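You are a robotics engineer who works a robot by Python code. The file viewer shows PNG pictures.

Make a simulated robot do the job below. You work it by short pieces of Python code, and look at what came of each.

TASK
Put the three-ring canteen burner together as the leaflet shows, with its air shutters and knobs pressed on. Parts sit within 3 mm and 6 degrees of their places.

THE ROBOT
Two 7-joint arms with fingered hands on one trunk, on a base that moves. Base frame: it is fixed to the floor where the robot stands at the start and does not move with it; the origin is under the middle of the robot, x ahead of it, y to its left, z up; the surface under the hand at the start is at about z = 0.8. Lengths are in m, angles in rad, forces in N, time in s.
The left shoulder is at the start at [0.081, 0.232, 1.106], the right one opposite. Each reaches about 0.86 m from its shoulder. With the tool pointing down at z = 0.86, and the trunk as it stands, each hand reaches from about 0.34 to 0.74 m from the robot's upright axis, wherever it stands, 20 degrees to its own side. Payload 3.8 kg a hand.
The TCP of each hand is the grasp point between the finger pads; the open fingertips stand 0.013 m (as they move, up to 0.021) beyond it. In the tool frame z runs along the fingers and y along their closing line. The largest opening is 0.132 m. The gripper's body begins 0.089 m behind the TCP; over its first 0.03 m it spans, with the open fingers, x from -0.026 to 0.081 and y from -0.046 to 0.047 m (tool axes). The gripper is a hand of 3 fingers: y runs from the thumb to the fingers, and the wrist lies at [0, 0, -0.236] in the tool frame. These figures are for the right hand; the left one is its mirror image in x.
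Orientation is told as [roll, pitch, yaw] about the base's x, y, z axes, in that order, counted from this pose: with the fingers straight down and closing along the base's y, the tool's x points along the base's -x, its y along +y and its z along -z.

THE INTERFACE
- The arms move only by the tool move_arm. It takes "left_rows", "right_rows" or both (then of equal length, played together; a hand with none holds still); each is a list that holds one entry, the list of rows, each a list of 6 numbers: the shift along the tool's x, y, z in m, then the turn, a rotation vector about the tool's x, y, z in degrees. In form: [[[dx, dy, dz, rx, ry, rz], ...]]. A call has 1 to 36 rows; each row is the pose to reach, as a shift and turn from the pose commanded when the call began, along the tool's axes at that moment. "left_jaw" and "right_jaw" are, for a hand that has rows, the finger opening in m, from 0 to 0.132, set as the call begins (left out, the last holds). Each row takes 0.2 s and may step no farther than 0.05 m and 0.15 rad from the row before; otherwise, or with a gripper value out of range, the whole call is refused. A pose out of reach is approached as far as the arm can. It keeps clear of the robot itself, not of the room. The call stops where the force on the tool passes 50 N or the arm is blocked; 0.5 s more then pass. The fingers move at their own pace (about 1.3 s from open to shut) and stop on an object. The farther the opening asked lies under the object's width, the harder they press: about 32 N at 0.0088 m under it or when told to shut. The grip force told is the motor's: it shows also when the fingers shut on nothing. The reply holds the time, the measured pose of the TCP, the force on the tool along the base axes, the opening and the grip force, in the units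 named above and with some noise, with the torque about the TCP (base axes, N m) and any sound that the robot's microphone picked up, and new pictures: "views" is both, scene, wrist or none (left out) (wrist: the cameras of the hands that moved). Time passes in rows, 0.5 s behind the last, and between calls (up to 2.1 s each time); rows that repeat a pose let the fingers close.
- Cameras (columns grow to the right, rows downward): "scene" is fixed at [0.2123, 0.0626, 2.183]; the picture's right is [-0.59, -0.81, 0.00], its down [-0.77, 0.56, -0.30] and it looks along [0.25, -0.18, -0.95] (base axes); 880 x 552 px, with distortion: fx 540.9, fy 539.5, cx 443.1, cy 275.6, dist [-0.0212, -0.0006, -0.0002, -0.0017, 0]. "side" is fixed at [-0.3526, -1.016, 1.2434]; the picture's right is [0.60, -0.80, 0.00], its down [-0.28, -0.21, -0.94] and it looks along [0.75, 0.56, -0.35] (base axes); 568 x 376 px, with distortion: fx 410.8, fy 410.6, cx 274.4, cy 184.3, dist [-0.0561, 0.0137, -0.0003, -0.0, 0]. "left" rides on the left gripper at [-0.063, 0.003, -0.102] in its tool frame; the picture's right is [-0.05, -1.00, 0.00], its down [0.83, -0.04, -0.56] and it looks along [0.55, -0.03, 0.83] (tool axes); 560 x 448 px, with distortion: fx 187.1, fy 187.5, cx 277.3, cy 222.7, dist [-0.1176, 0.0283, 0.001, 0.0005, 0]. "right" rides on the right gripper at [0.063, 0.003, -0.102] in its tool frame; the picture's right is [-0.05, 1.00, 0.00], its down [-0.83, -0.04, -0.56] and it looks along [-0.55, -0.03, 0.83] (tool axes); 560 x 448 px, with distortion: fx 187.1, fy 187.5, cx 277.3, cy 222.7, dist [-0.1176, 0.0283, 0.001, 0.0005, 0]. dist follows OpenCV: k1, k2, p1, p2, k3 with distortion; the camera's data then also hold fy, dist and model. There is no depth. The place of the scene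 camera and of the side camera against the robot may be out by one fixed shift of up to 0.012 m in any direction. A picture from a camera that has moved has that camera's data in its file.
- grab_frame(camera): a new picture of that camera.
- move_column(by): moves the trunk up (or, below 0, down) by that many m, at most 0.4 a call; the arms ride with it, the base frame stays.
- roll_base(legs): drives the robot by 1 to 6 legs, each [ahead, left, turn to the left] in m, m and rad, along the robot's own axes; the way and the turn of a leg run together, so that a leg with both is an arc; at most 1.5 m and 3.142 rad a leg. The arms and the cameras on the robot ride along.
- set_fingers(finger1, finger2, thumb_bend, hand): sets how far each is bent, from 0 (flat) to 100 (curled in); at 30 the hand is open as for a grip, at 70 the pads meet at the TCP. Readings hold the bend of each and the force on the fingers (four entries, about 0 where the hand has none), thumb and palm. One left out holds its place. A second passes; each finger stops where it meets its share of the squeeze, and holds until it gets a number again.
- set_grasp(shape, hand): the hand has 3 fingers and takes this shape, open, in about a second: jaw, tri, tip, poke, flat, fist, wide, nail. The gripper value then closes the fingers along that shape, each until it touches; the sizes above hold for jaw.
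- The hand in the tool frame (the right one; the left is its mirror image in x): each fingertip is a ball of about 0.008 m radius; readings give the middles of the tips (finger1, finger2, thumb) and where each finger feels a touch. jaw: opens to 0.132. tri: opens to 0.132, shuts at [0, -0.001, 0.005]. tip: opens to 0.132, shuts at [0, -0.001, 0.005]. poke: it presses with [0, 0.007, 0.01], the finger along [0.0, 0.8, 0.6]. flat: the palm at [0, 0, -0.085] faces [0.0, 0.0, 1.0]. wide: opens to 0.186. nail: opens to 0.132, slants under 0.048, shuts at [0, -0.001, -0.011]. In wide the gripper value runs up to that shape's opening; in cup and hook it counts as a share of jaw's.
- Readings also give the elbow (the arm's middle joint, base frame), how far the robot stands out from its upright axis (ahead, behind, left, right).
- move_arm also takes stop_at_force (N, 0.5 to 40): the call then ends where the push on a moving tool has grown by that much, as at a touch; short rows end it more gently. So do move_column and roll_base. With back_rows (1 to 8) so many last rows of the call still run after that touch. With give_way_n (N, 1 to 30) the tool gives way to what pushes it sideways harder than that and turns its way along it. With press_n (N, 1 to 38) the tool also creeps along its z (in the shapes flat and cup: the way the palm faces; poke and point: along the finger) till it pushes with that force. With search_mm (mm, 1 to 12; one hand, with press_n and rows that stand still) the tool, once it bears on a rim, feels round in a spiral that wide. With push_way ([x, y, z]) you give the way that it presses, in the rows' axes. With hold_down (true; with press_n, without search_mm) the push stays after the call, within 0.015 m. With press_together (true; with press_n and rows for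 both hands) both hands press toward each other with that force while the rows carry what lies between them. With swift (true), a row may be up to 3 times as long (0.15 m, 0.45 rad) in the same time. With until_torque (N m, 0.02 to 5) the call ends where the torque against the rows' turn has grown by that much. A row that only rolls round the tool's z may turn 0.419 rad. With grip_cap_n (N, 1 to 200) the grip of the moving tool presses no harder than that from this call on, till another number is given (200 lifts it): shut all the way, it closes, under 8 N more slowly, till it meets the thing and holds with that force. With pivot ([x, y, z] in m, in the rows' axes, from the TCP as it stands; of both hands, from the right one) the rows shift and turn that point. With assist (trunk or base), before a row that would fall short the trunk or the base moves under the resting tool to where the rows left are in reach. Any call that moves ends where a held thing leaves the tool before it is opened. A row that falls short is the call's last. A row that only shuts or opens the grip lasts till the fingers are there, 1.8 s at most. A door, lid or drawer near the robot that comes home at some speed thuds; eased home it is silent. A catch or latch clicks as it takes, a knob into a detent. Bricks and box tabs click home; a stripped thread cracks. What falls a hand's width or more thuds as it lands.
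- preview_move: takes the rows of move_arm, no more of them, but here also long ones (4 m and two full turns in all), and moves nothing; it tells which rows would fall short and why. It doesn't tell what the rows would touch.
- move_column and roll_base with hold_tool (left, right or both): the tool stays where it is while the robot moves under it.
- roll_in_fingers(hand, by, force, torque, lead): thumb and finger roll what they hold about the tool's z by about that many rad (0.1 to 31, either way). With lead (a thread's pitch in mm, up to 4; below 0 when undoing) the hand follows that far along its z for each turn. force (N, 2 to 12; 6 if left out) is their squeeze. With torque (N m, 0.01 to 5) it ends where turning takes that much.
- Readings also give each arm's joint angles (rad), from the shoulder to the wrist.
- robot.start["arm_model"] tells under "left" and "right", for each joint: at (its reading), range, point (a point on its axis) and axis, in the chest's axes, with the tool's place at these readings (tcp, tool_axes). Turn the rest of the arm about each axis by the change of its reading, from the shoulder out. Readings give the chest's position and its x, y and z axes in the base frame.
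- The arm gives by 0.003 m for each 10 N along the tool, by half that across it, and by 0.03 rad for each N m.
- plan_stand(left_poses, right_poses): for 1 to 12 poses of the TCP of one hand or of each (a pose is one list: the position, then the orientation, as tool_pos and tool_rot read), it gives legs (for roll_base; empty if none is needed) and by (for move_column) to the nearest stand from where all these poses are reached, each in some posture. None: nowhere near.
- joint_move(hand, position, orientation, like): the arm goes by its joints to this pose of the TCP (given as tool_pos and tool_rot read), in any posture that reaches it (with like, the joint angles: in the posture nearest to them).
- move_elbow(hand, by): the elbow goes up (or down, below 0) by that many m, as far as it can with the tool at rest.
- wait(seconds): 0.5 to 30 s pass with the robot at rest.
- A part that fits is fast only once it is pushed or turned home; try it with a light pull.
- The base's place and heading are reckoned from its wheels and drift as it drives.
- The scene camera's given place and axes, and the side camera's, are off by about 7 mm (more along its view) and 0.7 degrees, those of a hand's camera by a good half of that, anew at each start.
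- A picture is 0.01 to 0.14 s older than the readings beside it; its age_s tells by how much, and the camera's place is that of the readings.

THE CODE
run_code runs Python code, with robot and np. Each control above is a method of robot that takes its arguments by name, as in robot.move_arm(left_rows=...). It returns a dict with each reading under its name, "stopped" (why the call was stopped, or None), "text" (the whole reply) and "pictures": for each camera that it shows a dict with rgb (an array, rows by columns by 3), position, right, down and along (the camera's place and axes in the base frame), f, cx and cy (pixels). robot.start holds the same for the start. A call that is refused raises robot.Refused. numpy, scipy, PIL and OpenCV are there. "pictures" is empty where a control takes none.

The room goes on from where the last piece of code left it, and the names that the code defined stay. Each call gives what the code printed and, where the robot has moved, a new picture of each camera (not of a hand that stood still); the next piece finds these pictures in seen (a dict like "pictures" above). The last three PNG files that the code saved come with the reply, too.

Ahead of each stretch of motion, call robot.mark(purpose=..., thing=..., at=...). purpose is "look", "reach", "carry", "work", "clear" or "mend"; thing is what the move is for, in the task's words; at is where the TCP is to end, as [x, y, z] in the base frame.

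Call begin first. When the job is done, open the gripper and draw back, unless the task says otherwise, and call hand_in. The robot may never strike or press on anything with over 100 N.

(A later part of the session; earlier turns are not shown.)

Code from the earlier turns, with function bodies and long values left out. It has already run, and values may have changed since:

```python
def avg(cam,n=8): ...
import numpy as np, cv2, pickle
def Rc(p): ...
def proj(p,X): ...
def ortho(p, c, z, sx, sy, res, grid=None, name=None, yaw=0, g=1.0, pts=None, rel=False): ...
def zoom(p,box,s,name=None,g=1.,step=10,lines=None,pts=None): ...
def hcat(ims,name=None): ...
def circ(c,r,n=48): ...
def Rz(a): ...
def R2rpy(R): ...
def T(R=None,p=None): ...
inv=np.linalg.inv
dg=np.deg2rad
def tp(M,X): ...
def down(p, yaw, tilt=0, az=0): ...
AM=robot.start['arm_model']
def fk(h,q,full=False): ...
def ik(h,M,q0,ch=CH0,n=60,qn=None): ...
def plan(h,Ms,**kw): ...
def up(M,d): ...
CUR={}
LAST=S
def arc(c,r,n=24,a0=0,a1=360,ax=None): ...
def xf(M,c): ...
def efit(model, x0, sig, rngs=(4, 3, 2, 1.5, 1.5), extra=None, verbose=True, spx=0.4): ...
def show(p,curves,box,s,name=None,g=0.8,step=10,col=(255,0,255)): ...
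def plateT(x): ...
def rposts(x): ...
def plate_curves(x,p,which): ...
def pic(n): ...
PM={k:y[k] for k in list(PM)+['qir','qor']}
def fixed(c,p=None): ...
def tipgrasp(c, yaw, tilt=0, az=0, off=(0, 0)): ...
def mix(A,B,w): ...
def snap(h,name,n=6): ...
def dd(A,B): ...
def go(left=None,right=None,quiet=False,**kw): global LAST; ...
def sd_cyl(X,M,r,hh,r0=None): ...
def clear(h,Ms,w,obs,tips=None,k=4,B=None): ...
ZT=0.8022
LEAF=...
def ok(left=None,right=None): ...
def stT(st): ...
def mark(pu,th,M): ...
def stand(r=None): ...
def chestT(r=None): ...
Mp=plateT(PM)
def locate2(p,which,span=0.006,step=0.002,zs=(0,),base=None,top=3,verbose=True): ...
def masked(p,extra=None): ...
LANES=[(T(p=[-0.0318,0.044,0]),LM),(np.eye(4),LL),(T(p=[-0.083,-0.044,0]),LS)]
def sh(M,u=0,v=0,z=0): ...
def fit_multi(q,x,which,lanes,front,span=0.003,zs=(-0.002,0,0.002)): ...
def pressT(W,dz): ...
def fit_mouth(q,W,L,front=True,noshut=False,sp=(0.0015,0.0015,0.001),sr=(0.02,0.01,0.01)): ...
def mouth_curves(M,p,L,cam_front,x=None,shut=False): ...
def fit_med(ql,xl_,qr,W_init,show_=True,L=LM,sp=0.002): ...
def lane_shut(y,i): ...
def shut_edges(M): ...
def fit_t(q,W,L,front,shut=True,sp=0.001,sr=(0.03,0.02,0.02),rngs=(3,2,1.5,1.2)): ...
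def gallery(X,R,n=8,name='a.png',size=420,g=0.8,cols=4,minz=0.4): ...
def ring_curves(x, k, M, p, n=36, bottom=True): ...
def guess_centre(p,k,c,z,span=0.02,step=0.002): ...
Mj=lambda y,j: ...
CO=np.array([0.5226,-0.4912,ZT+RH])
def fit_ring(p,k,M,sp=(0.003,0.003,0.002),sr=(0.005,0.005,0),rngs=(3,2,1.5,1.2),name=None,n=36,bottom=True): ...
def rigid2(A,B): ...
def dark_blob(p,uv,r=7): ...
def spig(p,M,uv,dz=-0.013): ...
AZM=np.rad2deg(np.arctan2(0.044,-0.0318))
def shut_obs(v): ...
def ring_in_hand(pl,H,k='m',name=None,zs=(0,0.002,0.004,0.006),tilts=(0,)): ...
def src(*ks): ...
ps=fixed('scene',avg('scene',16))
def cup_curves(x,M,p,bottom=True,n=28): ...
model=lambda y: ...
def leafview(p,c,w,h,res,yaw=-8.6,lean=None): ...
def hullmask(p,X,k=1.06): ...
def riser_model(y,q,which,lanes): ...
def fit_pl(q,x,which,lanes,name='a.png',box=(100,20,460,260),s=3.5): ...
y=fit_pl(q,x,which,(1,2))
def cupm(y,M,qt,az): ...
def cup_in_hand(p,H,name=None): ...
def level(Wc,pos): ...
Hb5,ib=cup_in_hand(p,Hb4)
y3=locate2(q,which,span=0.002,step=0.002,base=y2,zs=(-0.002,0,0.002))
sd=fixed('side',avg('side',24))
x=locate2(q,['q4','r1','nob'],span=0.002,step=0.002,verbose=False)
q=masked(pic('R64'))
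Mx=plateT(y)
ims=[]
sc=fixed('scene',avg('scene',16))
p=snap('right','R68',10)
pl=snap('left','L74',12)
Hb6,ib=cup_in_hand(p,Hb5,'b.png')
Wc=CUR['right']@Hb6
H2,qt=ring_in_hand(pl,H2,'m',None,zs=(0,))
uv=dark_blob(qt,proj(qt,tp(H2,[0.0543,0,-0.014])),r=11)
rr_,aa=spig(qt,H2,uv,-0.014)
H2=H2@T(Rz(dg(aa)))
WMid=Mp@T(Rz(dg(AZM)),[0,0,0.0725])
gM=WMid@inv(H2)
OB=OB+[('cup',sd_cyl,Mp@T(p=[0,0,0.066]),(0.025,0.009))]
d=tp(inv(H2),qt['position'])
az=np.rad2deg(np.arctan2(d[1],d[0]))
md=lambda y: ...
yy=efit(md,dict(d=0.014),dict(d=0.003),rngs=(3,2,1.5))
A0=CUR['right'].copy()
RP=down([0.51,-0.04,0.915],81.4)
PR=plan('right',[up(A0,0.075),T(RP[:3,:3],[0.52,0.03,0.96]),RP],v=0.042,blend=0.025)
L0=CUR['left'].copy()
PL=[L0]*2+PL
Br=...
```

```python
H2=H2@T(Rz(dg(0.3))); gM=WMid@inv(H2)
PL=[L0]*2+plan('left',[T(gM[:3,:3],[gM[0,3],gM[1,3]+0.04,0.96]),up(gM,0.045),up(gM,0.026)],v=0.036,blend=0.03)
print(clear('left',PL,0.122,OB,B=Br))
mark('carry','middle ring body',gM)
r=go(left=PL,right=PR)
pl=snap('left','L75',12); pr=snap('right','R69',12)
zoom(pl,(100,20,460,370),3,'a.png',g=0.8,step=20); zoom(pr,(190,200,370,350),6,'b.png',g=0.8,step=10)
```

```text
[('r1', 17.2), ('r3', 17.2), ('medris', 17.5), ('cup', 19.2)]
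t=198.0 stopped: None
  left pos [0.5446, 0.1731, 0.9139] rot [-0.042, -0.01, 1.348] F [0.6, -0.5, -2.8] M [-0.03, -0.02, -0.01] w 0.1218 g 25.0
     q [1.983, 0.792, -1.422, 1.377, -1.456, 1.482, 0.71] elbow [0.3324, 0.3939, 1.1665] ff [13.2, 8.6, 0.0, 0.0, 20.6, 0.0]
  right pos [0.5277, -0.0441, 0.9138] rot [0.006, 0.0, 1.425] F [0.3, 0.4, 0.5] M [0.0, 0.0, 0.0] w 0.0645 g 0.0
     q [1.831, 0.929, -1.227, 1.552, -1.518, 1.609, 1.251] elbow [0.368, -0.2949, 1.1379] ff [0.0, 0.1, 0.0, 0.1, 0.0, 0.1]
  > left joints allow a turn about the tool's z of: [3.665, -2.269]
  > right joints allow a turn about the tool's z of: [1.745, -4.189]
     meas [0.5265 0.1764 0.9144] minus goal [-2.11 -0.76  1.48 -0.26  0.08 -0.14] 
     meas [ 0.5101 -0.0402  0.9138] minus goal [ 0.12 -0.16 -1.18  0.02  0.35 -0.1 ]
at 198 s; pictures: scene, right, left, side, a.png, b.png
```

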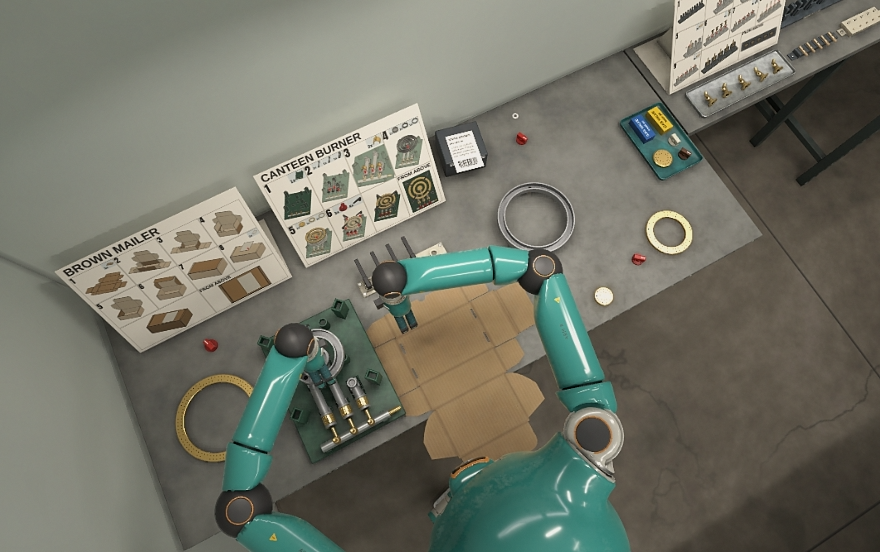

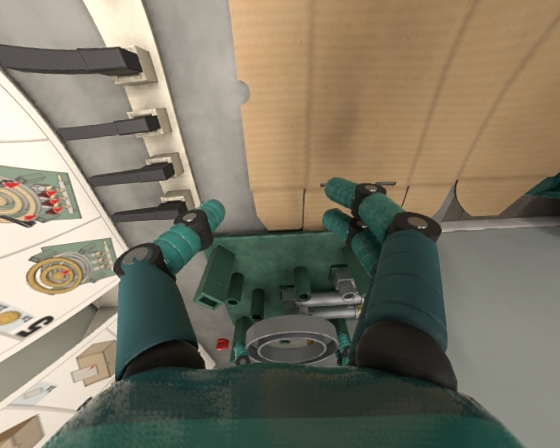

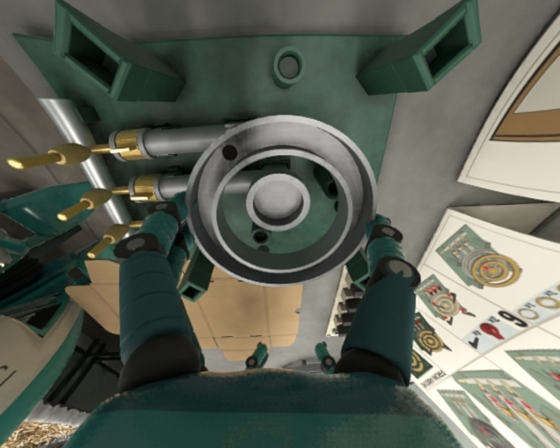

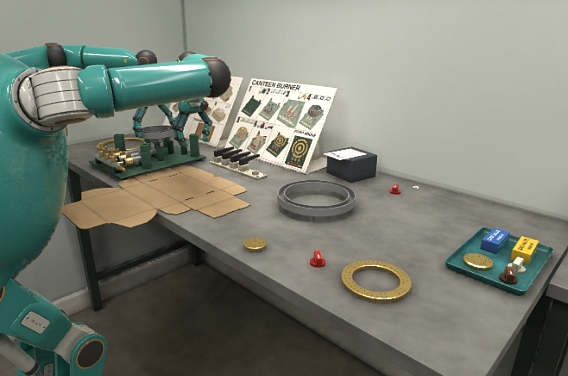

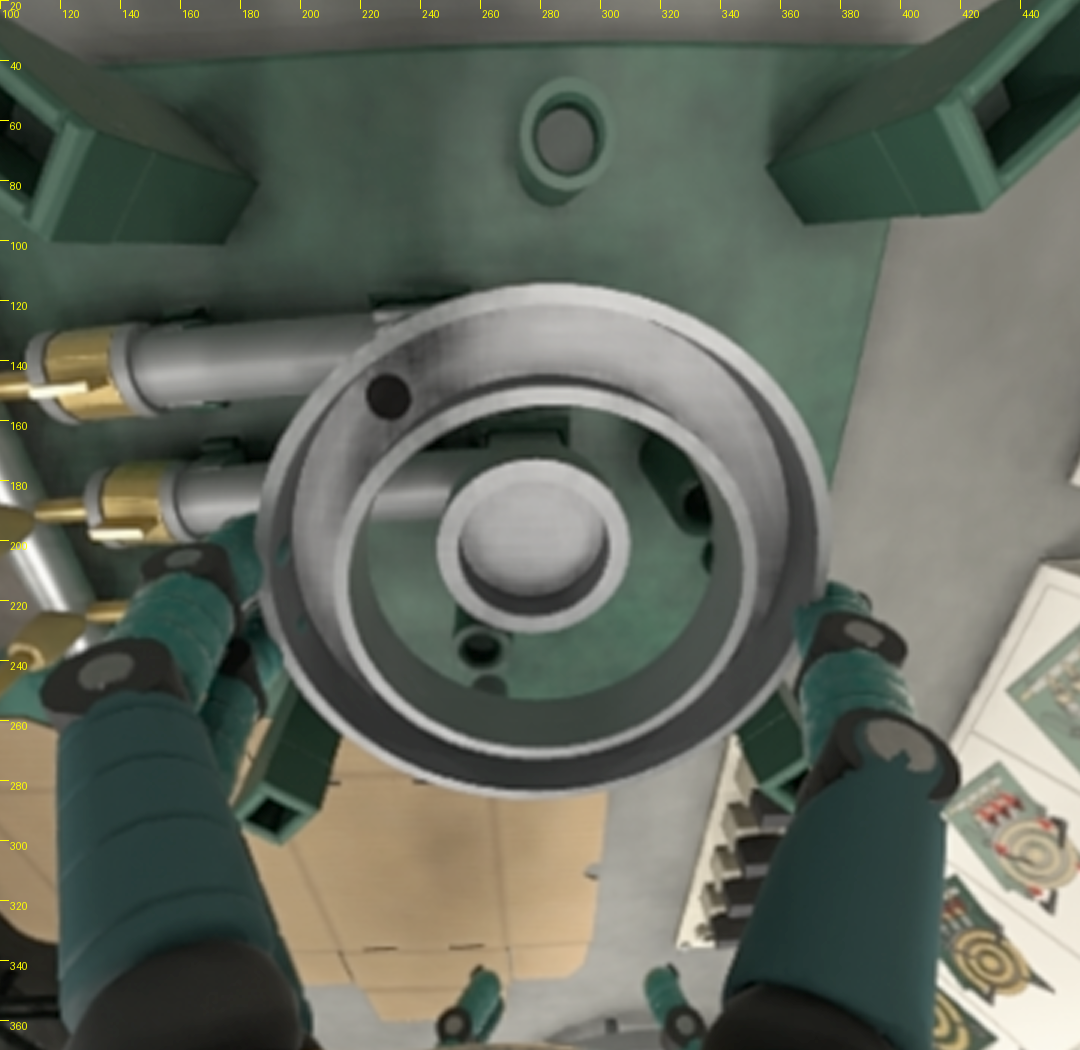

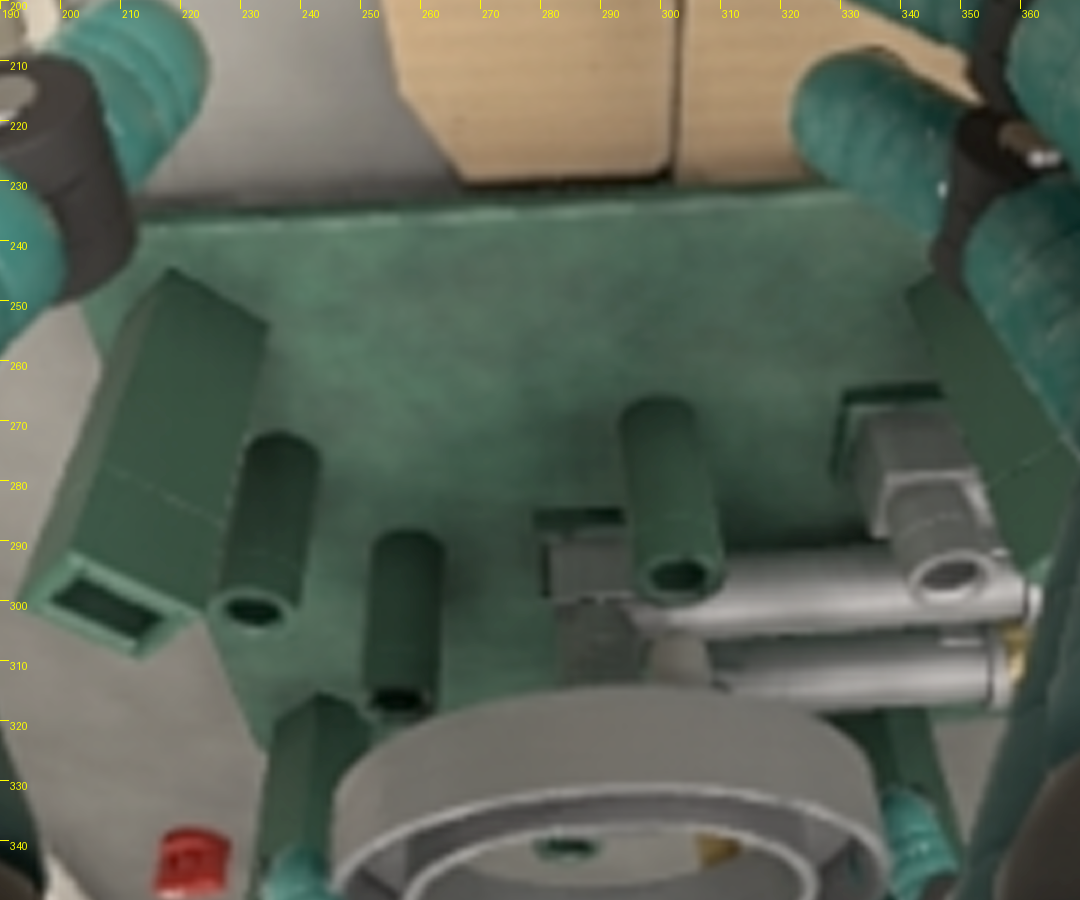

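```python
def ringpoly(p,W,Ro_,Ri_,h=0.02):
    # mask of a ring (annulus with height) in picture p
    m=np.zeros(p['rgb'].shape[:2],np.uint8); a=np.linspace(0,2*np.pi,73)
    for a0,a1 in zip(a[:-1],a[1:]):
        X=np.array([[r*np.cos(t),r*np.sin(t),z] for r in (Ri_-0.001,Ro_+0.001) for t in (a0,a1) for z in (0.001,-h-0.001)])
        Xw=tp(W,X)
        if (((Xw-p['position'])@Rc(p)[2])/np.linalg.norm(Xw-p['position'],axis=1)).min()<0.3: continue
        cv2.fillConvexPoly(m,np.int32(np.round(cv2.convexHull(np.float32(proj(p,Xw)))[:,0])),1)
    return m>0
def refit_ring(pl,H,k='m',R=0.0543,zs=(0,0.002)):
    Hn,qt=ring_in_hand(pl,H,k,None,zs=zs)
    uv=dark_blob(qt,proj(qt,tp(Hn,[R,0,-0.015])),r=11); rr_,aa=spig(qt,Hn,uv,-0.015); print('spigot',rr_,aa)
    return Hn@T(Rz(dg(aa)))
H3=refit_ring(pl,H2); print(dd(H3,H2))
Wr=CUR['left']@H3
q=masked(pl); q['mask']=q['mask']|ringpoly(pl,Wr,0.064,0.044)
wh=['q2','q4','q3','r4','r1','nob']
x=locate2(q,wh,span=0.006,step=0.002)
def md(y): 
    o=plate_curves(y,q,wh); M=plateT(y)
    o+=[c for c in mouth_curves(M@T(p=[y['du0'],y['dv0'],0.0005])@LANES[0][0],q,LANES[0][1],False,shut=True)[:-2]]
    return o
x0=dict(x,du0=0.,dv0=0.); sig=dict(px=0.003,py=0.003,pz=0.002,pa=0.01,prx=0.004,pry=0.004,du0=0.0006,dv0=0.0006)
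yl=efit(md,x0,sig,rngs=(3,2,1.5,1.2)); show(q,[c for _,_,c,_ in md(yl)],(50,0,490,310),3,'a.png')
Wgoal=plateT(yl)@T(Rz(dg(AZM)),[0,0,0.0725]); print('left: ring - goal',dd(Wr,Wgoal))
# right picture
qr=masked(pr); xr=locate2(qr,['q1','r1','r2','r3','nob'],span=0.004,step=0.002)
Wr2=fit_ring(dict(qr,mask=None),'m',plateT(xr)@inv(plateT(yl))@Wr,sp=0.002,sr=(0.02,0.02,0))
print('right: ring - goal',dd(Wr2,plateT(xr)@T(Rz(dg(AZM)),[0,0,0.0725])))
Wx=plateT(xr)@inv(plateT(yl))@Wr
pins=[tp(Wx,circ([0.0543*np.cos(dg(a)),0.0543*np.sin(dg(a)),-0.0335],0.006)) for a in (124.5,-125.9)]
zoom(pr,(240,285,345,350),10,'b.png',g=0.7,lines=pins+[tp(Wx,circ([0,0,0],0.064)),tp(Wx,circ([0,0,-0.02],0.064))]+[tp(plateT(xr),circ(c,0.007)) for c in rposts(xr)[:3]])
```

```text
t0=-0.0009(0.0001) t1=-0.0013(0.0001) t2=0.0001(0.0002) t3=0.0063(0.0044) t4=0.0159(0.0044)
  n 136 median px 0.2 in 0.7px 0.96
t0=-0.0008(0.0001) t1=-0.0012(0.0001) t2=0.0021(0.0002) t3=0.0063(0.0044) t4=0.0162(0.0044)
  n 136 median px 0.2 in 0.7px 0.96
[104, 104]
spigot 0.05398745675475412 -0.23356462563650088
[-0.18 -1.57  0.    0.33  0.95  0.19]
[(np.float64(95.1), array([-0.21,  0.6 , -1.33,  0.08, -0.08, -0.06])), (np.float64(86.6), array([-0.61,  0.6 , -0.7 , -0.05,  0.06, -0.14])), (np.float64(73.8), array([-1.46,  0.59,  0.1 ,  0.19,  0.13, -0.05]))]
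px=0.5322(0.0001) py=0.1807(0.0001) pz=0.8150(0.0002) pa=-0.1514(0.0007) prx=0.0024(0.0019) pry=-0.0021(0.0017) du0=0.0005(0.0002) dv0=0.0003(0.0002)
  n 171 median px 0.18 in 0.7px 0.84
left: ring - goal [ 1.9  -0.69 27.51 -1.13  0.01 -0.17]
[(np.float64(91.0), array([-0.52,  1.15,  1.13,  0.06,  0.05, -0.1 ])), (np.float64(90.7), array([-0.48,  1.34,  1.03,  0.07,  0.05, -0.11])), (np.float64(89.9), array([-0.39,  1.53,  0.95,  0.08,  0.06, -0.11]))]
t0=-0.0006(0.0007) t1=0.0015(0.0005) t2=-0.0006(0.0003) t3=-0.0040(0.0032) t4=0.0048(0.0031)
  n 149 median px 0.21 in 0.7px 0.89
right: ring - goal [ 0.96 -1.91 26.9  -1.27 -0.31 -0.16]
at 198 s; pictures: a.png, b.png
```

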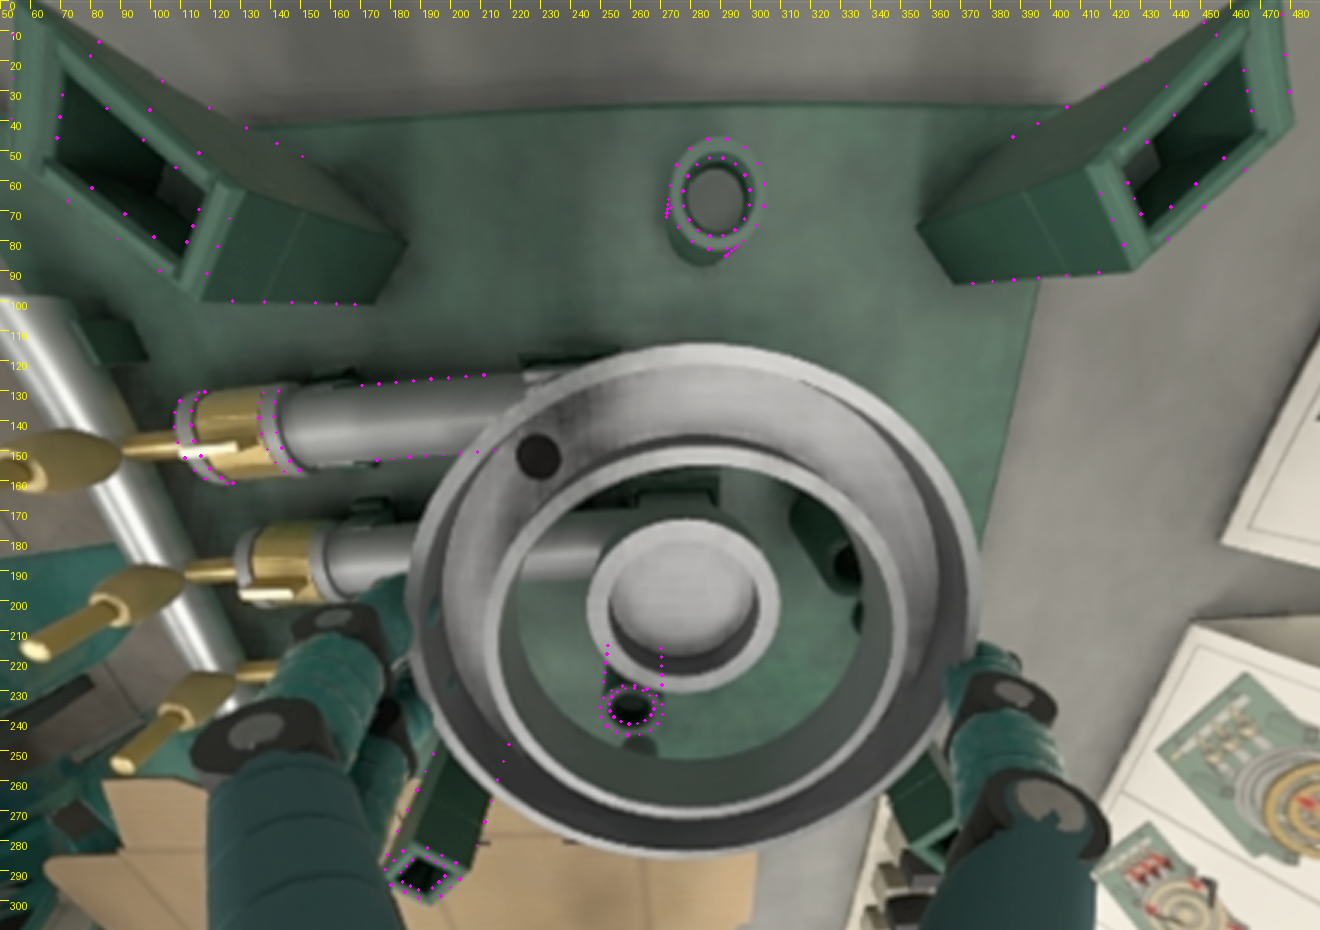

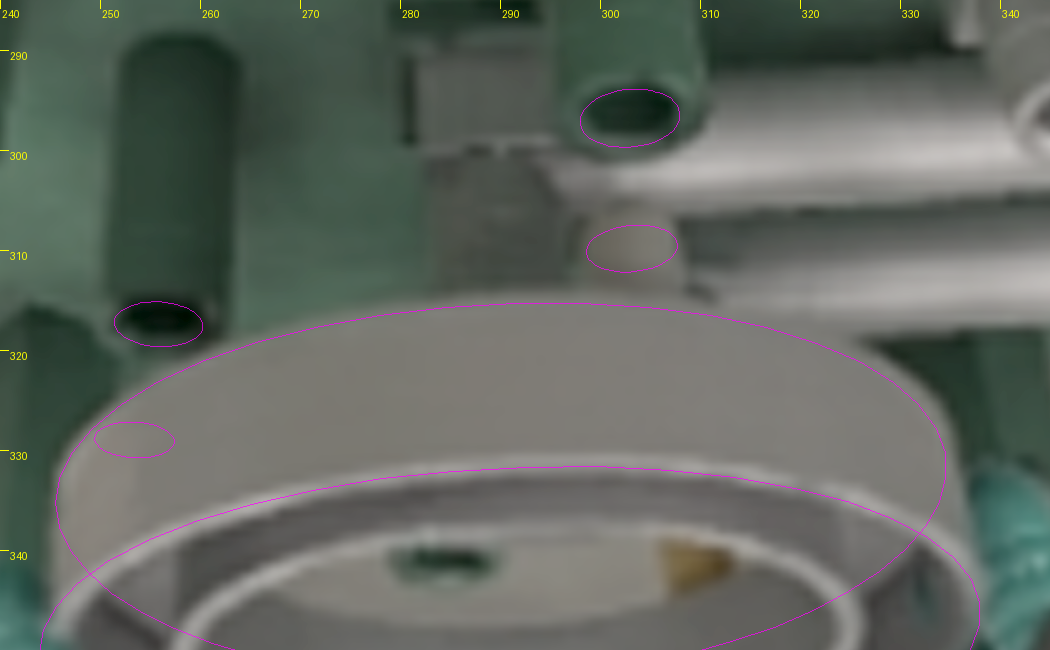

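```python
West=T(Wr[:3,:3],Wr[:3,3]+[-0.0004,-0.0004,-0.0003])
gM=Wgoal@inv(West)@CUR['left']
P=[mix(CUR['left'],up(gM,0.016),0.5),up(gM,0.016)]+[up(gM,d) for d in (0.011,0.007,0.004,0.001,-0.001,-0.003,-0.005)]
r=go(left=P,stop_at_force=6)
pl=snap('left','L76',12); pr=snap('right','R70',12)
H4=refit_ring(pl,H3); print(dd(H4,H3)); Wr=CUR['left']@H4
q=masked(pl); q['mask']=q['mask']|ringpoly(pl,Wr,0.064,0.044)
x=locate2(q,wh,span=0.002,step=0.002,base=yl,zs=(-0.002,0,0.002)); print('ring - goal',dd(Wr,plateT(x)@T(Rz(dg(AZM)),[0,0,0.0725])))
zoom(pr,(235,270,355,350),9,'b.png',g=0.7)
```

```text
t=200.2 stopped: stopped in row 8 (left hand): the force on the tool changed by as much as was asked; the commanded pose now lies on the row's line, as far along as the tool got
  left pos [0.5422, 0.1738, 0.8881] rot [-0.041, -0.038, 1.351] F [0.1, 0.1, 0.2] M [-0.02, 0.06, -0.12] w 0.1217 g 24.9
     q [1.953, 0.775, -1.447, 1.386, -1.496, 1.454, 0.733] elbow [0.3342, 0.3905, 1.1543] ff [13.6, 10.1, 0.0, 0.1, 22.9, 0.1]
  > left joints allow a turn about the tool's z of: [3.665, -2.269]
  > stopped in row 8 (left hand): the force on the tool changed by as much as was asked; the commanded pose now lies on the row's line, as far along as the tool got
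     meas [0.526  0.1759 0.8879] minus goal [-1.14 -2.42  7.24  0.06 -0.19 -0.04] RESYNC
t0=0.0005(0.0001) t1=0.0006(0.0001) t2=-0.0000(0.0002) t3=0.0061(0.0044) t4=-0.0014(0.0044)
  n 138 median px 0.22 in 0.7px 0.93
t0=0.0005(0.0001) t1=0.0007(0.0001) t2=0.0019(0.0002) t3=0.0059(0.0044) t4=-0.0011(0.0044)
  n 139 median px 0.21 in 0.7px 0.93
[104, 104]
spigot 0.0540576183164888 -0.030647126656096698
[-0.05  0.78  0.02 -0.3   0.17  0.03]
[(np.float64(66.4), array([-1.86, -1.58, -1.04,  0.07, -0.04, -0.18])), (np.float64(65.5), array([-1.92, -1.57, -0.96,  0.05, -0.04, -0.2 ])), (np.float64(54.6), array([-2.01, -1.59, -1.46,  0.05,  0.03, -0.18]))]
ring - goal [0.07 0.38 2.1  0.02 0.06 0.05]
at 200 s; pictures: scene, left, side, b.png
```

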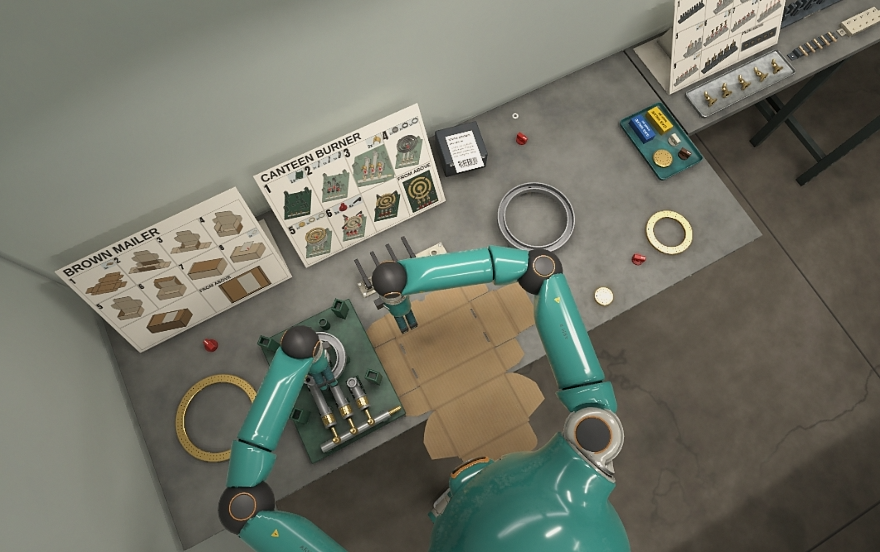

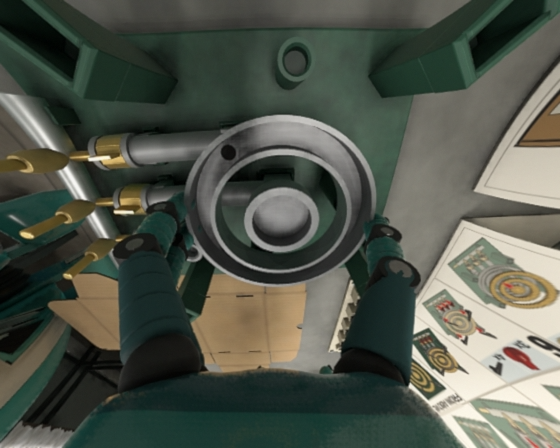

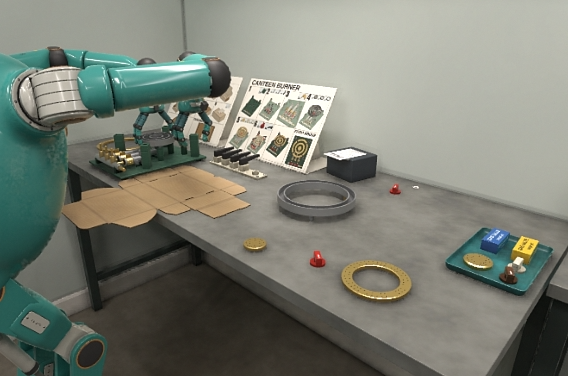

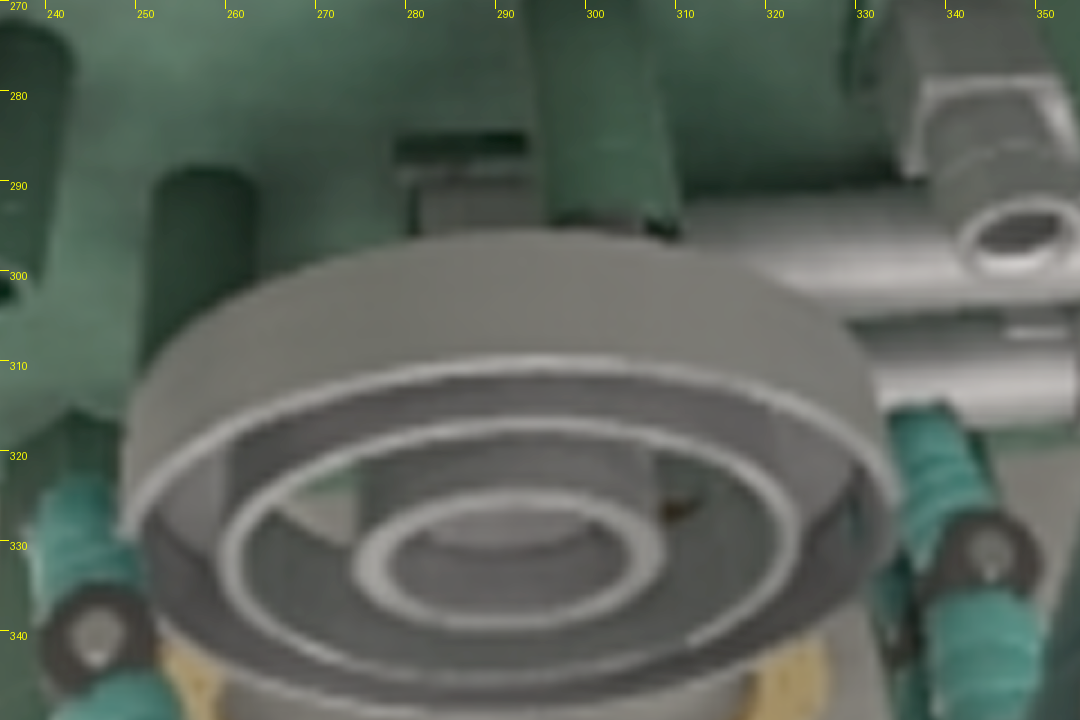

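```python
L0=CUR['left'].copy()
mark('clear','middle ring body',up(L0,0.07))
r=go(left=[L0],left_jaw=0.142)
pl=snap('left','L77',12); pr=snap('right','R71',12)
H5=refit_ring(pl,H4); Wr=CUR['left']@H5
q=masked(pl); q['mask']=q['mask']|ringpoly(pl,Wr,0.064,0.044)
x=locate2(q,wh,span=0.002,step=0.002,base=yl,zs=(-0.002,0,0.002)); print('ring - goal',dd(Wr,plateT(x)@T(Rz(dg(AZM)),[0,0,0.0725])))
Hc,ib=cup_in_hand(pl,inv(CUR['left'])@plateT(x)@T(p=[0,0,0.074])); print('cup',dd(inv(plateT(x))@CUR['left']@Hc,np.eye(4)))
zoom(pr,(235,270,355,350),9,'b.png',g=0.7)
# outer ring again from the fixed cameras
ps=fixed('scene',avg('scene',24))
Wo=fit_ring(ps,'o',T(p=[CO[0],CO[1],ZT+0.0335]),sp=(0.003,0.003,0.0003),sr=(0.001,0.001,0),name=None); print(Wo[:3,3])
uv=dark_blob(ps,proj(ps,tp(Wo,[0.094*np.cos(dg(-31)),0.094*np.sin(dg(-31)),-0.015])),r=3); print(uv,spig(ps,Wo,uv,-0.015))
zoom(ps,(490,175,585,262),9,'a.png',g=0.8,pts=[tp(Wo,[0.094*np.cos(dg(-31)),0.094*np.sin(dg(-31)),-0.015])])
```

```text
t=201.6 stopped: None
  left pos [0.5423, 0.1739, 0.888] rot [-0.042, -0.036, 1.355] F [0.1, 0.9, 0.0] M [0.01, -0.05, 0.04] w 0.1404 g 0.1
     q [1.951, 0.777, -1.447, 1.388, -1.497, 1.452, 0.737] elbow [0.3342, 0.3905, 1.1543] ff [0.0, 0.1, 0.0, 0.1, 0.0, 0.1]
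  > left joints allow a turn about the tool's z of: [3.665, -2.269]
     meas [0.5255 0.1771 0.8877] minus goal [-0.49  1.24 -0.21 -0.11  0.01  0.13] 
t0=-0.0001(0.0001) t1=0.0001(0.0001) t2=0.0001(0.0002) t3=-0.0001(0.0043) t4=-0.0027(0.0040)
  n 149 median px 0.22 in 0.7px 0.93
t0=-0.0001(0.0001) t1=0.0002(0.0001) t2=0.0021(0.0002) t3=0.0004(0.0043) t4=-0.0028(0.0040)
  n 149 median px 0.22 in 0.7px 0.93
[112, 111]
spigot 0.05399071310520606 -0.22023679816335068
[(np.float64(69.0), array([-1.95, -1.67, -0.98,  0.09, -0.01, -0.32])), (np.float64(68.9), array([-1.98, -1.66, -0.97,  0.08, -0.03, -0.33])), (np.float64(60.6), array([-2.04, -1.65, -1.33,  0.09,  0.02, -0.33]))]
ring - goal [ 0.1   0.38  2.18  0.15  0.11 -0.04]
t0=0.0001(0.0001) t1=0.0001(0.0002) t2=0.0004(0.0004) t3=-0.0049(0.0091) t4=0.0073(0.0110)
  n 88 median px 0.19 in 0.7px 0.95
cup [ 0.13  0.09 74.38 -0.28  0.42 -0.  ]
t0=-0.0001(0.0003) t1=-0.0003(0.0003) t2=0.0000(0.0003) t3=0.0000(0.0010) t4=0.0000(0.0010)
  n 156 median px 0.2 in 0.7px 0.97
[ 0.5225 -0.4915  0.8357]
[nan nan] (np.float64(nan), np.float64(nan))
at 202 s; pictures: scene, left, side, b.png, a.png
```

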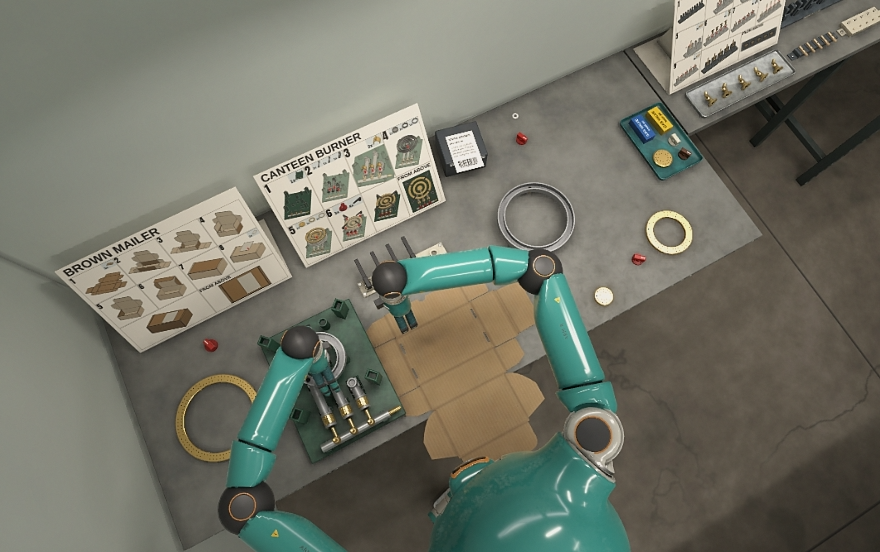

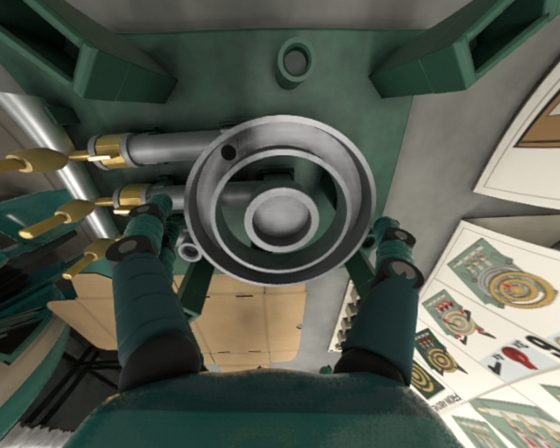

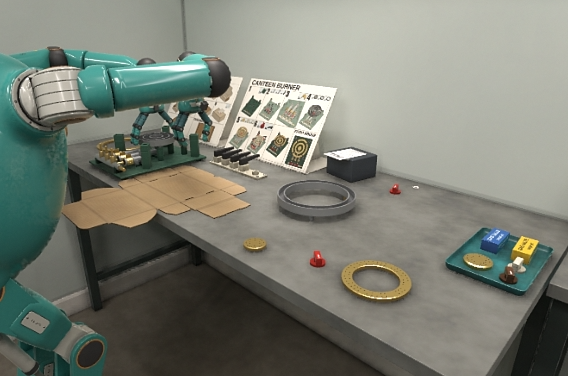

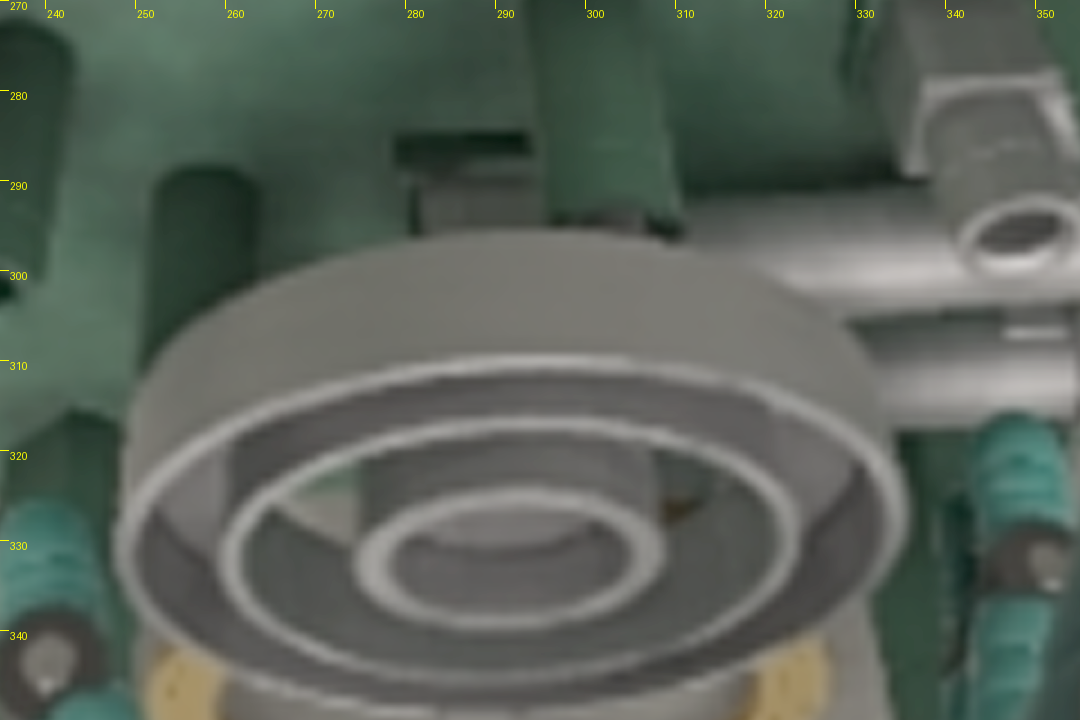

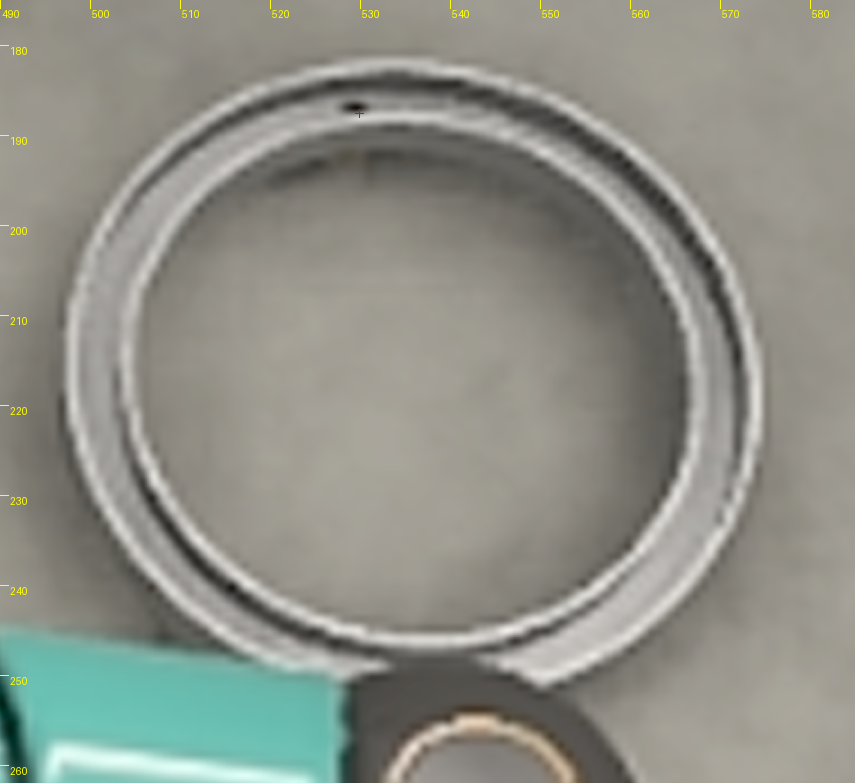

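```python
OB=OB+[('mid',sd_cyl,Mp@T(p=[0,0,0.0645]),(0.064,0.010,0.044))]
def rgrip(b,tau=13,d=0.0095,R=0.0932):
    # tool pose in the ring's frame, at ring azimuth b (deg), thumb inside
    c=np.array([R*np.cos(dg(b)),R*np.sin(dg(b)),-d]); return tipgrasp(c,b-90,tau,b+180)
AZO=np.rad2deg(np.arctan2(-0.044,-0.083)); WOut=Mp@T(Rz(dg(AZO)),[0,0,0.0745]); WO0=T(Rz(dg(-31)),Wo[:3,3])
azw=AZO+np.rad2deg(PM['pa']); print(azw, np.round((azw+31+180)%360-180))
def chest_at(st): return stT(st)@inv(stT(stand()))@chestT()
def armpts(h,q,ch):
    E,pts,_=fk(h,q,True); P=tp(ch,pts); return P[1],P[3],P[5],tp(ch,E[:3,3])
def segd(a,b,c,d):
    t=np.linspace(0,1,15)[:,None]; return np.linalg.norm((a+(b-a)*t)[:,None]-(c+(d-c)*t)[None],axis=2).min()
def both(st,Ws,GL,GR_,q0=None):
    ch=chest_at(st); ql=np.array(LAST['left_joint angles']); qr=np.array(LAST['right_joint angles'])
    if q0: ql,qr=q0
    out=[]
    for W in Ws:
        for k in range(2): ql,el,_=ik('left',W@GL,ql,ch,n=100); qr,er,_=ik('right',W@GR_,qr,ch,n=100)
        a=armpts('left',ql,ch); b=armpts('right',qr,ch)
        out.append((round(el*1e3),round(er*1e3),round(segd(a[1],a[2],b[1],b[2]),2),round(ql[3],2),round(qr[3],2),round(ql[5],2),round(qr[5],2),round(ql[6],2),round(qr[6],2),round(a[1][1],2)))
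    return out,(ql,qr)
print(AM['left']['range'],AM['right']['range'])
for bL in (12,):
    b=bL-azw; GL=rgrip(b); GRr=rgrip(b+180)
    print('clear',clear('left',WOut@GL,0.016,OB),clear('right',WOut@GRr,0.016,OB),clear('left',WOut@GL,0.022,OB))
    for st in ((-0.04,0.056,4),(-0.03,0.12,-5),(0.03,0.2,-5),(0.05,0.22,-10),(0.05,0.22,0)):
        print(st,both(st,[up(WOut,0.07),WOut],GL,GRr)[0])
    for st in ((-0.04,-0.32,4),(-0.03,-0.4,4),(0,-0.45,0)):
        print(st,both(st,[up(WO0,0.12),WO0]+[up(WO0,0.12)@T(Rz(dg(-a))) for a in (30,60,90,110,130)],GL,GRr)[0])
ortho(ps,(0.15,0.1),0.803,0.8,1.2,0.0012,grid=0.1,name='a.png')
```

```text
-160.67937444925536 -130.0
[[-1.15192, 2.96706], [-0.40143, 2.56563], [-2.56563, 2.56563], [0.03491, 2.51327], [-2.86234, 2.86234], [-2.00713, 2.00713], [-3.00197, 3.00197]] [[-1.15192, 2.96706], [-0.40143, 2.56563], [-2.56563, 2.56563], [0.03491, 2.51327], [-2.86234, 2.86234], [-2.00713, 2.00713], [-3.00197, 3.00197]]
clear [('mid', 1.0), ('q2', 19.0), ('r3', 21.0), ('cup', 36.9)] [('mid', 1.0), ('shortris', 6.5), ('q3', 19.0), ('tab', 19.9)] [('mid', -1.3), ('q2', 19.2), ('r3', 20.1), ('cup', 35.3)]
(-0.04, 0.056, 4) [(40, 0, np.float64(0.1), np.float64(0.16), np.float64(1.61), np.float64(1.8), np.float64(1.58), np.float64(-2.71), np.float64(1.39), np.float64(0.25)), (38, 0, np.float64(0.09), np.float64(0.16), np.float64(1.62), np.float64(1.69), np.float64(1.49), np.float64(-2.72), np.float64(1.42), np.float64(0.25))]
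(-0.03, 0.12, -5) [(6, 0, np.float64(0.11), np.float64(0.11), np.float64(1.67), np.float64(1.85), np.float64(1.57), np.float64(-2.64), np.float64(1.3), np.float64(0.26)), (4, 0, np.float64(0.12), np.float64(0.19), np.float64(1.69), np.float64(1.73), np.float64(1.48), np.float64(-2.61), np.float64(1.33), np.float64(0.28))]
(0.03, 0.2, -5) [(0, 0, np.float64(0.23), np.float64(0.78), np.float64(2.07), np.float64(1.79), np.float64(1.59), np.float64(-2.13), np.float64(1.44), np.float64(0.4)), (0, 0, np.float64(0.23), np.float64(0.81), np.float64(2.09), np.float64(1.68), np.float64(1.51), np.float64(-2.13), np.float64(1.47), np.float64(0.4))]
(0.05, 0.22, -10) [(0, 0, np.float64(0.26), np.float64(1.07), np.float64(2.1), np.float64(1.75), np.float64(1.58), np.float64(-1.93), np.float64(1.42), np.float64(0.44)), (0, 0, np.float64(0.26), np.float64(1.09), np.float64(2.12), np.float64(1.64), np.float64(1.51), np.float64(-1.95), np.float64(1.45), np.float64(0.44))]
(0.05, 0.22, 0) [(0, 0, np.float64(0.22), np.float64(0.66), np.float64(2.26), np.float64(1.79), np.float64(1.6), np.float64(-2.15), np.float64(1.55), np.float64(0.39)), (0, 0, np.float64(0.23), np.float64(0.69), np.float64(2.28), np.float64(1.68), np.float64(1.53), np.float64(-2.15), np.float64(1.58), np.float64(0.4))]
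(-0.04, -0.32, 4) [(0, 0, np.float64(0.24), np.float64(1.45), np.float64(0.82), np.float64(1.38), np.float64(1.82), np.float64(0.77), np.float64(-2.06), np.float64(-0.11)), (0, 0, np.float64(0.24), np.float64(1.44), np.float64(0.82), np.float64(1.21), np.float64(1.62), np.float64(0.82), np.float64(-2.1), np.float64(-0.11)), (0, 0, np.float64(0.29), np.float64(1.31), np.float64(1.26), np.float64(1.36), np.float64(1.68), np.float64(0.03), np.float64(-1.4), np.float64(-0.09)), (0, 0, np.float64(0.29), np.float64(0.84), np.float64(1.65), np.float64(1.49), np.float64(1.5), np.float64(-0.82), np.float64(-0.74), np.float64(-0.13)), (38, 0, np.float64(0.29), np.float64(0.35), np.float64(1.97), np.float64(1.6), np.float64(1.38), np.float64(-1.59), np.float64(0.0), np.float64(-0.2)), (79, 0, np.float64(0.26), np.float64(0.35), np.float64(2.12), np.float64(1.61), np.float64(1.4), np.float64(-1.91), np.float64(0.53), np.float64(-0.21)), (113, 0, np.float64(0.2), np.float64(0.35), np.float64(2.19), np.float64(1.63), np.float64(1.5), np.float64(-2.22), np.float64(1.06), np.float64(-0.22))]
(-0.03, -0.4, 4) [(0, 0, np.float64(0.27), np.float64(1.72), np.float64(0.91), np.float64(1.37), np.float64(1.79), np.float64(0.79), np.float64(-1.87), np.float64(-0.11)), (0, 0, np.float64(0.27), np.float64(1.71), np.float64(0.9), np.float64(1.21), np.float64(1.6), np.float64(0.85), np.float64(-1.92), np.float64(-0.11)), (0, 0, np.float64(0.29), np.float64(1.56), np.float64(1.35), np.float64(1.34), np.float64(1.65), np.float64(0.02), np.float64(-1.2), np.float64(-0.09)), (0, 0, np.float64(0.29), np.float64(1.17), np.float64(1.73), np.float64(1.47), np.float64(1.49), np.float64(-0.77), np.float64(-0.51), np.float64(-0.12)), (2, 0, np.float64(0.28), np.float64(0.19), np.float64(2.03), np.float64(1.69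), np.float64(1.42), np.float64(-1.77), np.float64(0.25), np.float64(-0.27)), (43, 0, np.float64(0.23), np.float64(0.05), np.float64(2.14), np.float64(1.74), np.float64(1.47), np.float64(-2.15), np.float64(0.78), np.float64(-0.3)), (74, 0, np.float64(0.17), np.float64(0.05), np.float64(2.17), np.float64(1.75), np.float64(1.57), np.float64(-2.45), np.float64(1.28), np.float64(-0.32))]
(0, -0.45, 0) [(0, 0, np.float64(0.28), np.float64(2.01), np.float64(0.96), np.float64(1.36), np.float64(1.77), np.float64(0.89), np.float64(-1.75), np.float64(-0.1)), (0, 0, np.float64(0.28), np.float64(2.0), np.float64(0.95), np.float64(1.21), np.float64(1.58), np.float64(0.96), np.float64(-1.8), np.float64(-0.11)), (0, 0, np.float64(0.29), np.float64(1.85), np.float64(1.41), np.float64(1.3), np.float64(1.64), np.float64(0.1), np.float64(-1.06), np.float64(-0.08)), (0, 0, np.float64(0.29), np.float64(1.52), np.float64(1.78), np.float64(1.41), np.float64(1.5), np.float64(-0.67), np.float64(-0.36), np.float64(-0.1)), (0, 0, np.float64(0.29), np.float64(1.06), np.float64(2.05), np.float64(1.59), np.float64(1.47), np.float64(-1.4), np.float64(0.42), np.float64(-0.18)), (0, 0, np.float64(0.26), np.float64(0.61), np.float64(2.14), np.float64(1.72), np.float64(1.52), np.float64(-1.92), np.float64(0.94), np.float64(-0.26)), (19, 0, np.float64(0.15), np.float64(0.05), np.float64(2.13), np.float64(1.82), np.float64(1.6), np.float64(-2.5), np.float64(1.42), np.float64(-0.36))]
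at 202 s; pictures: a.png
```

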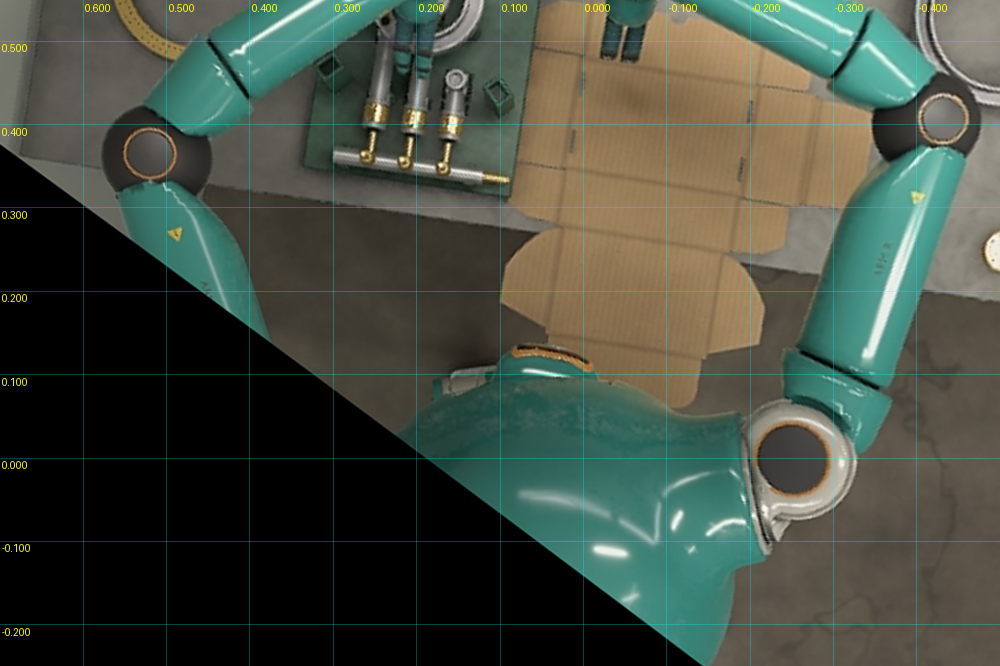

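```python
b=12-azw; GL=rgrip(b); GRr=rgrip(b+180)
SP=(-0.04,-0.36,4.1); SQ=(0.045,0.22,-5)
Dst=stT(stand())@inv(stT(SP))
HLv=Dst@up(WO0@GL,0.105); HRv=Dst@up(WO0@GRr,0.105); print(HLv[:3,3],HRv[:3,3])
L0=CUR['left'].copy(); R0_=CUR['right'].copy()
PL=plan('left',[up(L0,0.075),T(mix(L0,HLv,0.6)[:3,:3],[0.475,0.07,0.962]),HLv],v=0.04,blend=0.025,n=18)
PR=plan('right',[T(down([0,0,0],156,6,150)[:3,:3],[0.57,-0.1,0.94]),HRv],v=0.04,w=0.149,blend=0.03,n=20)
PL=PL+[PL[-1]]*2
print([round(np.linalg.norm(tp(a,[0,0,-0.236])-tp(c,[0,0,-0.236])),2) for a,c in zip(PL,PR)],[round(np.linalg.norm(tp(a,[0,0,-0.1])-tp(c,[0,0,-0.1])),2) for a,c in zip(PL,PR)])
print(clear('left',PL[:3],0.14,OB),clear('left',PL[3:],0.1,OB),clear('right',PR,0.06,OB+LEAF))
print([round(M[2,3],3) for M in PL[:6]])
ok(PL,PR)
```

```text
[ 0.4459 -0.0172  0.9356] [ 0.5936 -0.1342  0.9356]
[np.float64(0.21), np.float64(0.22), np.float64(0.23), np.float64(0.24), np.float64(0.25), np.float64(0.25), np.float64(0.25), np.float64(0.25), np.float64(0.25), np.float64(0.26), np.float64(0.26), np.float64(0.26), np.float64(0.26), np.float64(0.27), np.float64(0.27), np.float64(0.27), np.float64(0.28), np.float64(0.29), np.float64(0.29), np.float64(0.29)] [np.float64(0.22), np.float64(0.22), np.float64(0.23), np.float64(0.24), np.float64(0.24), np.float64(0.24), np.float64(0.24), np.float64(0.23), np.float64(0.23), np.float64(0.23), np.float64(0.23), np.float64(0.23), np.float64(0.22), np.float64(0.22), np.float64(0.22), np.float64(0.22), np.float64(0.22), np.float64(0.23), np.float64(0.23), np.float64(0.23)]
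[('mid', 1.5), ('r3', 23.6), ('shortris', 24.0), ('r2', 29.3)] [('q3', 31.1), ('mid', 36.1), ('cup', 48.8), ('shortris', 68.1)] [('q1', 104.1), ('q3', 110.6), ('plate', 120.2), ('mid', 142.6)]
[np.float64(0.892), np.float64(0.906), np.float64(0.924), np.float64(0.943), np.float64(0.957), np.float64(0.963)]
every row is in reach
at 202 s; pictures: scene, side
```

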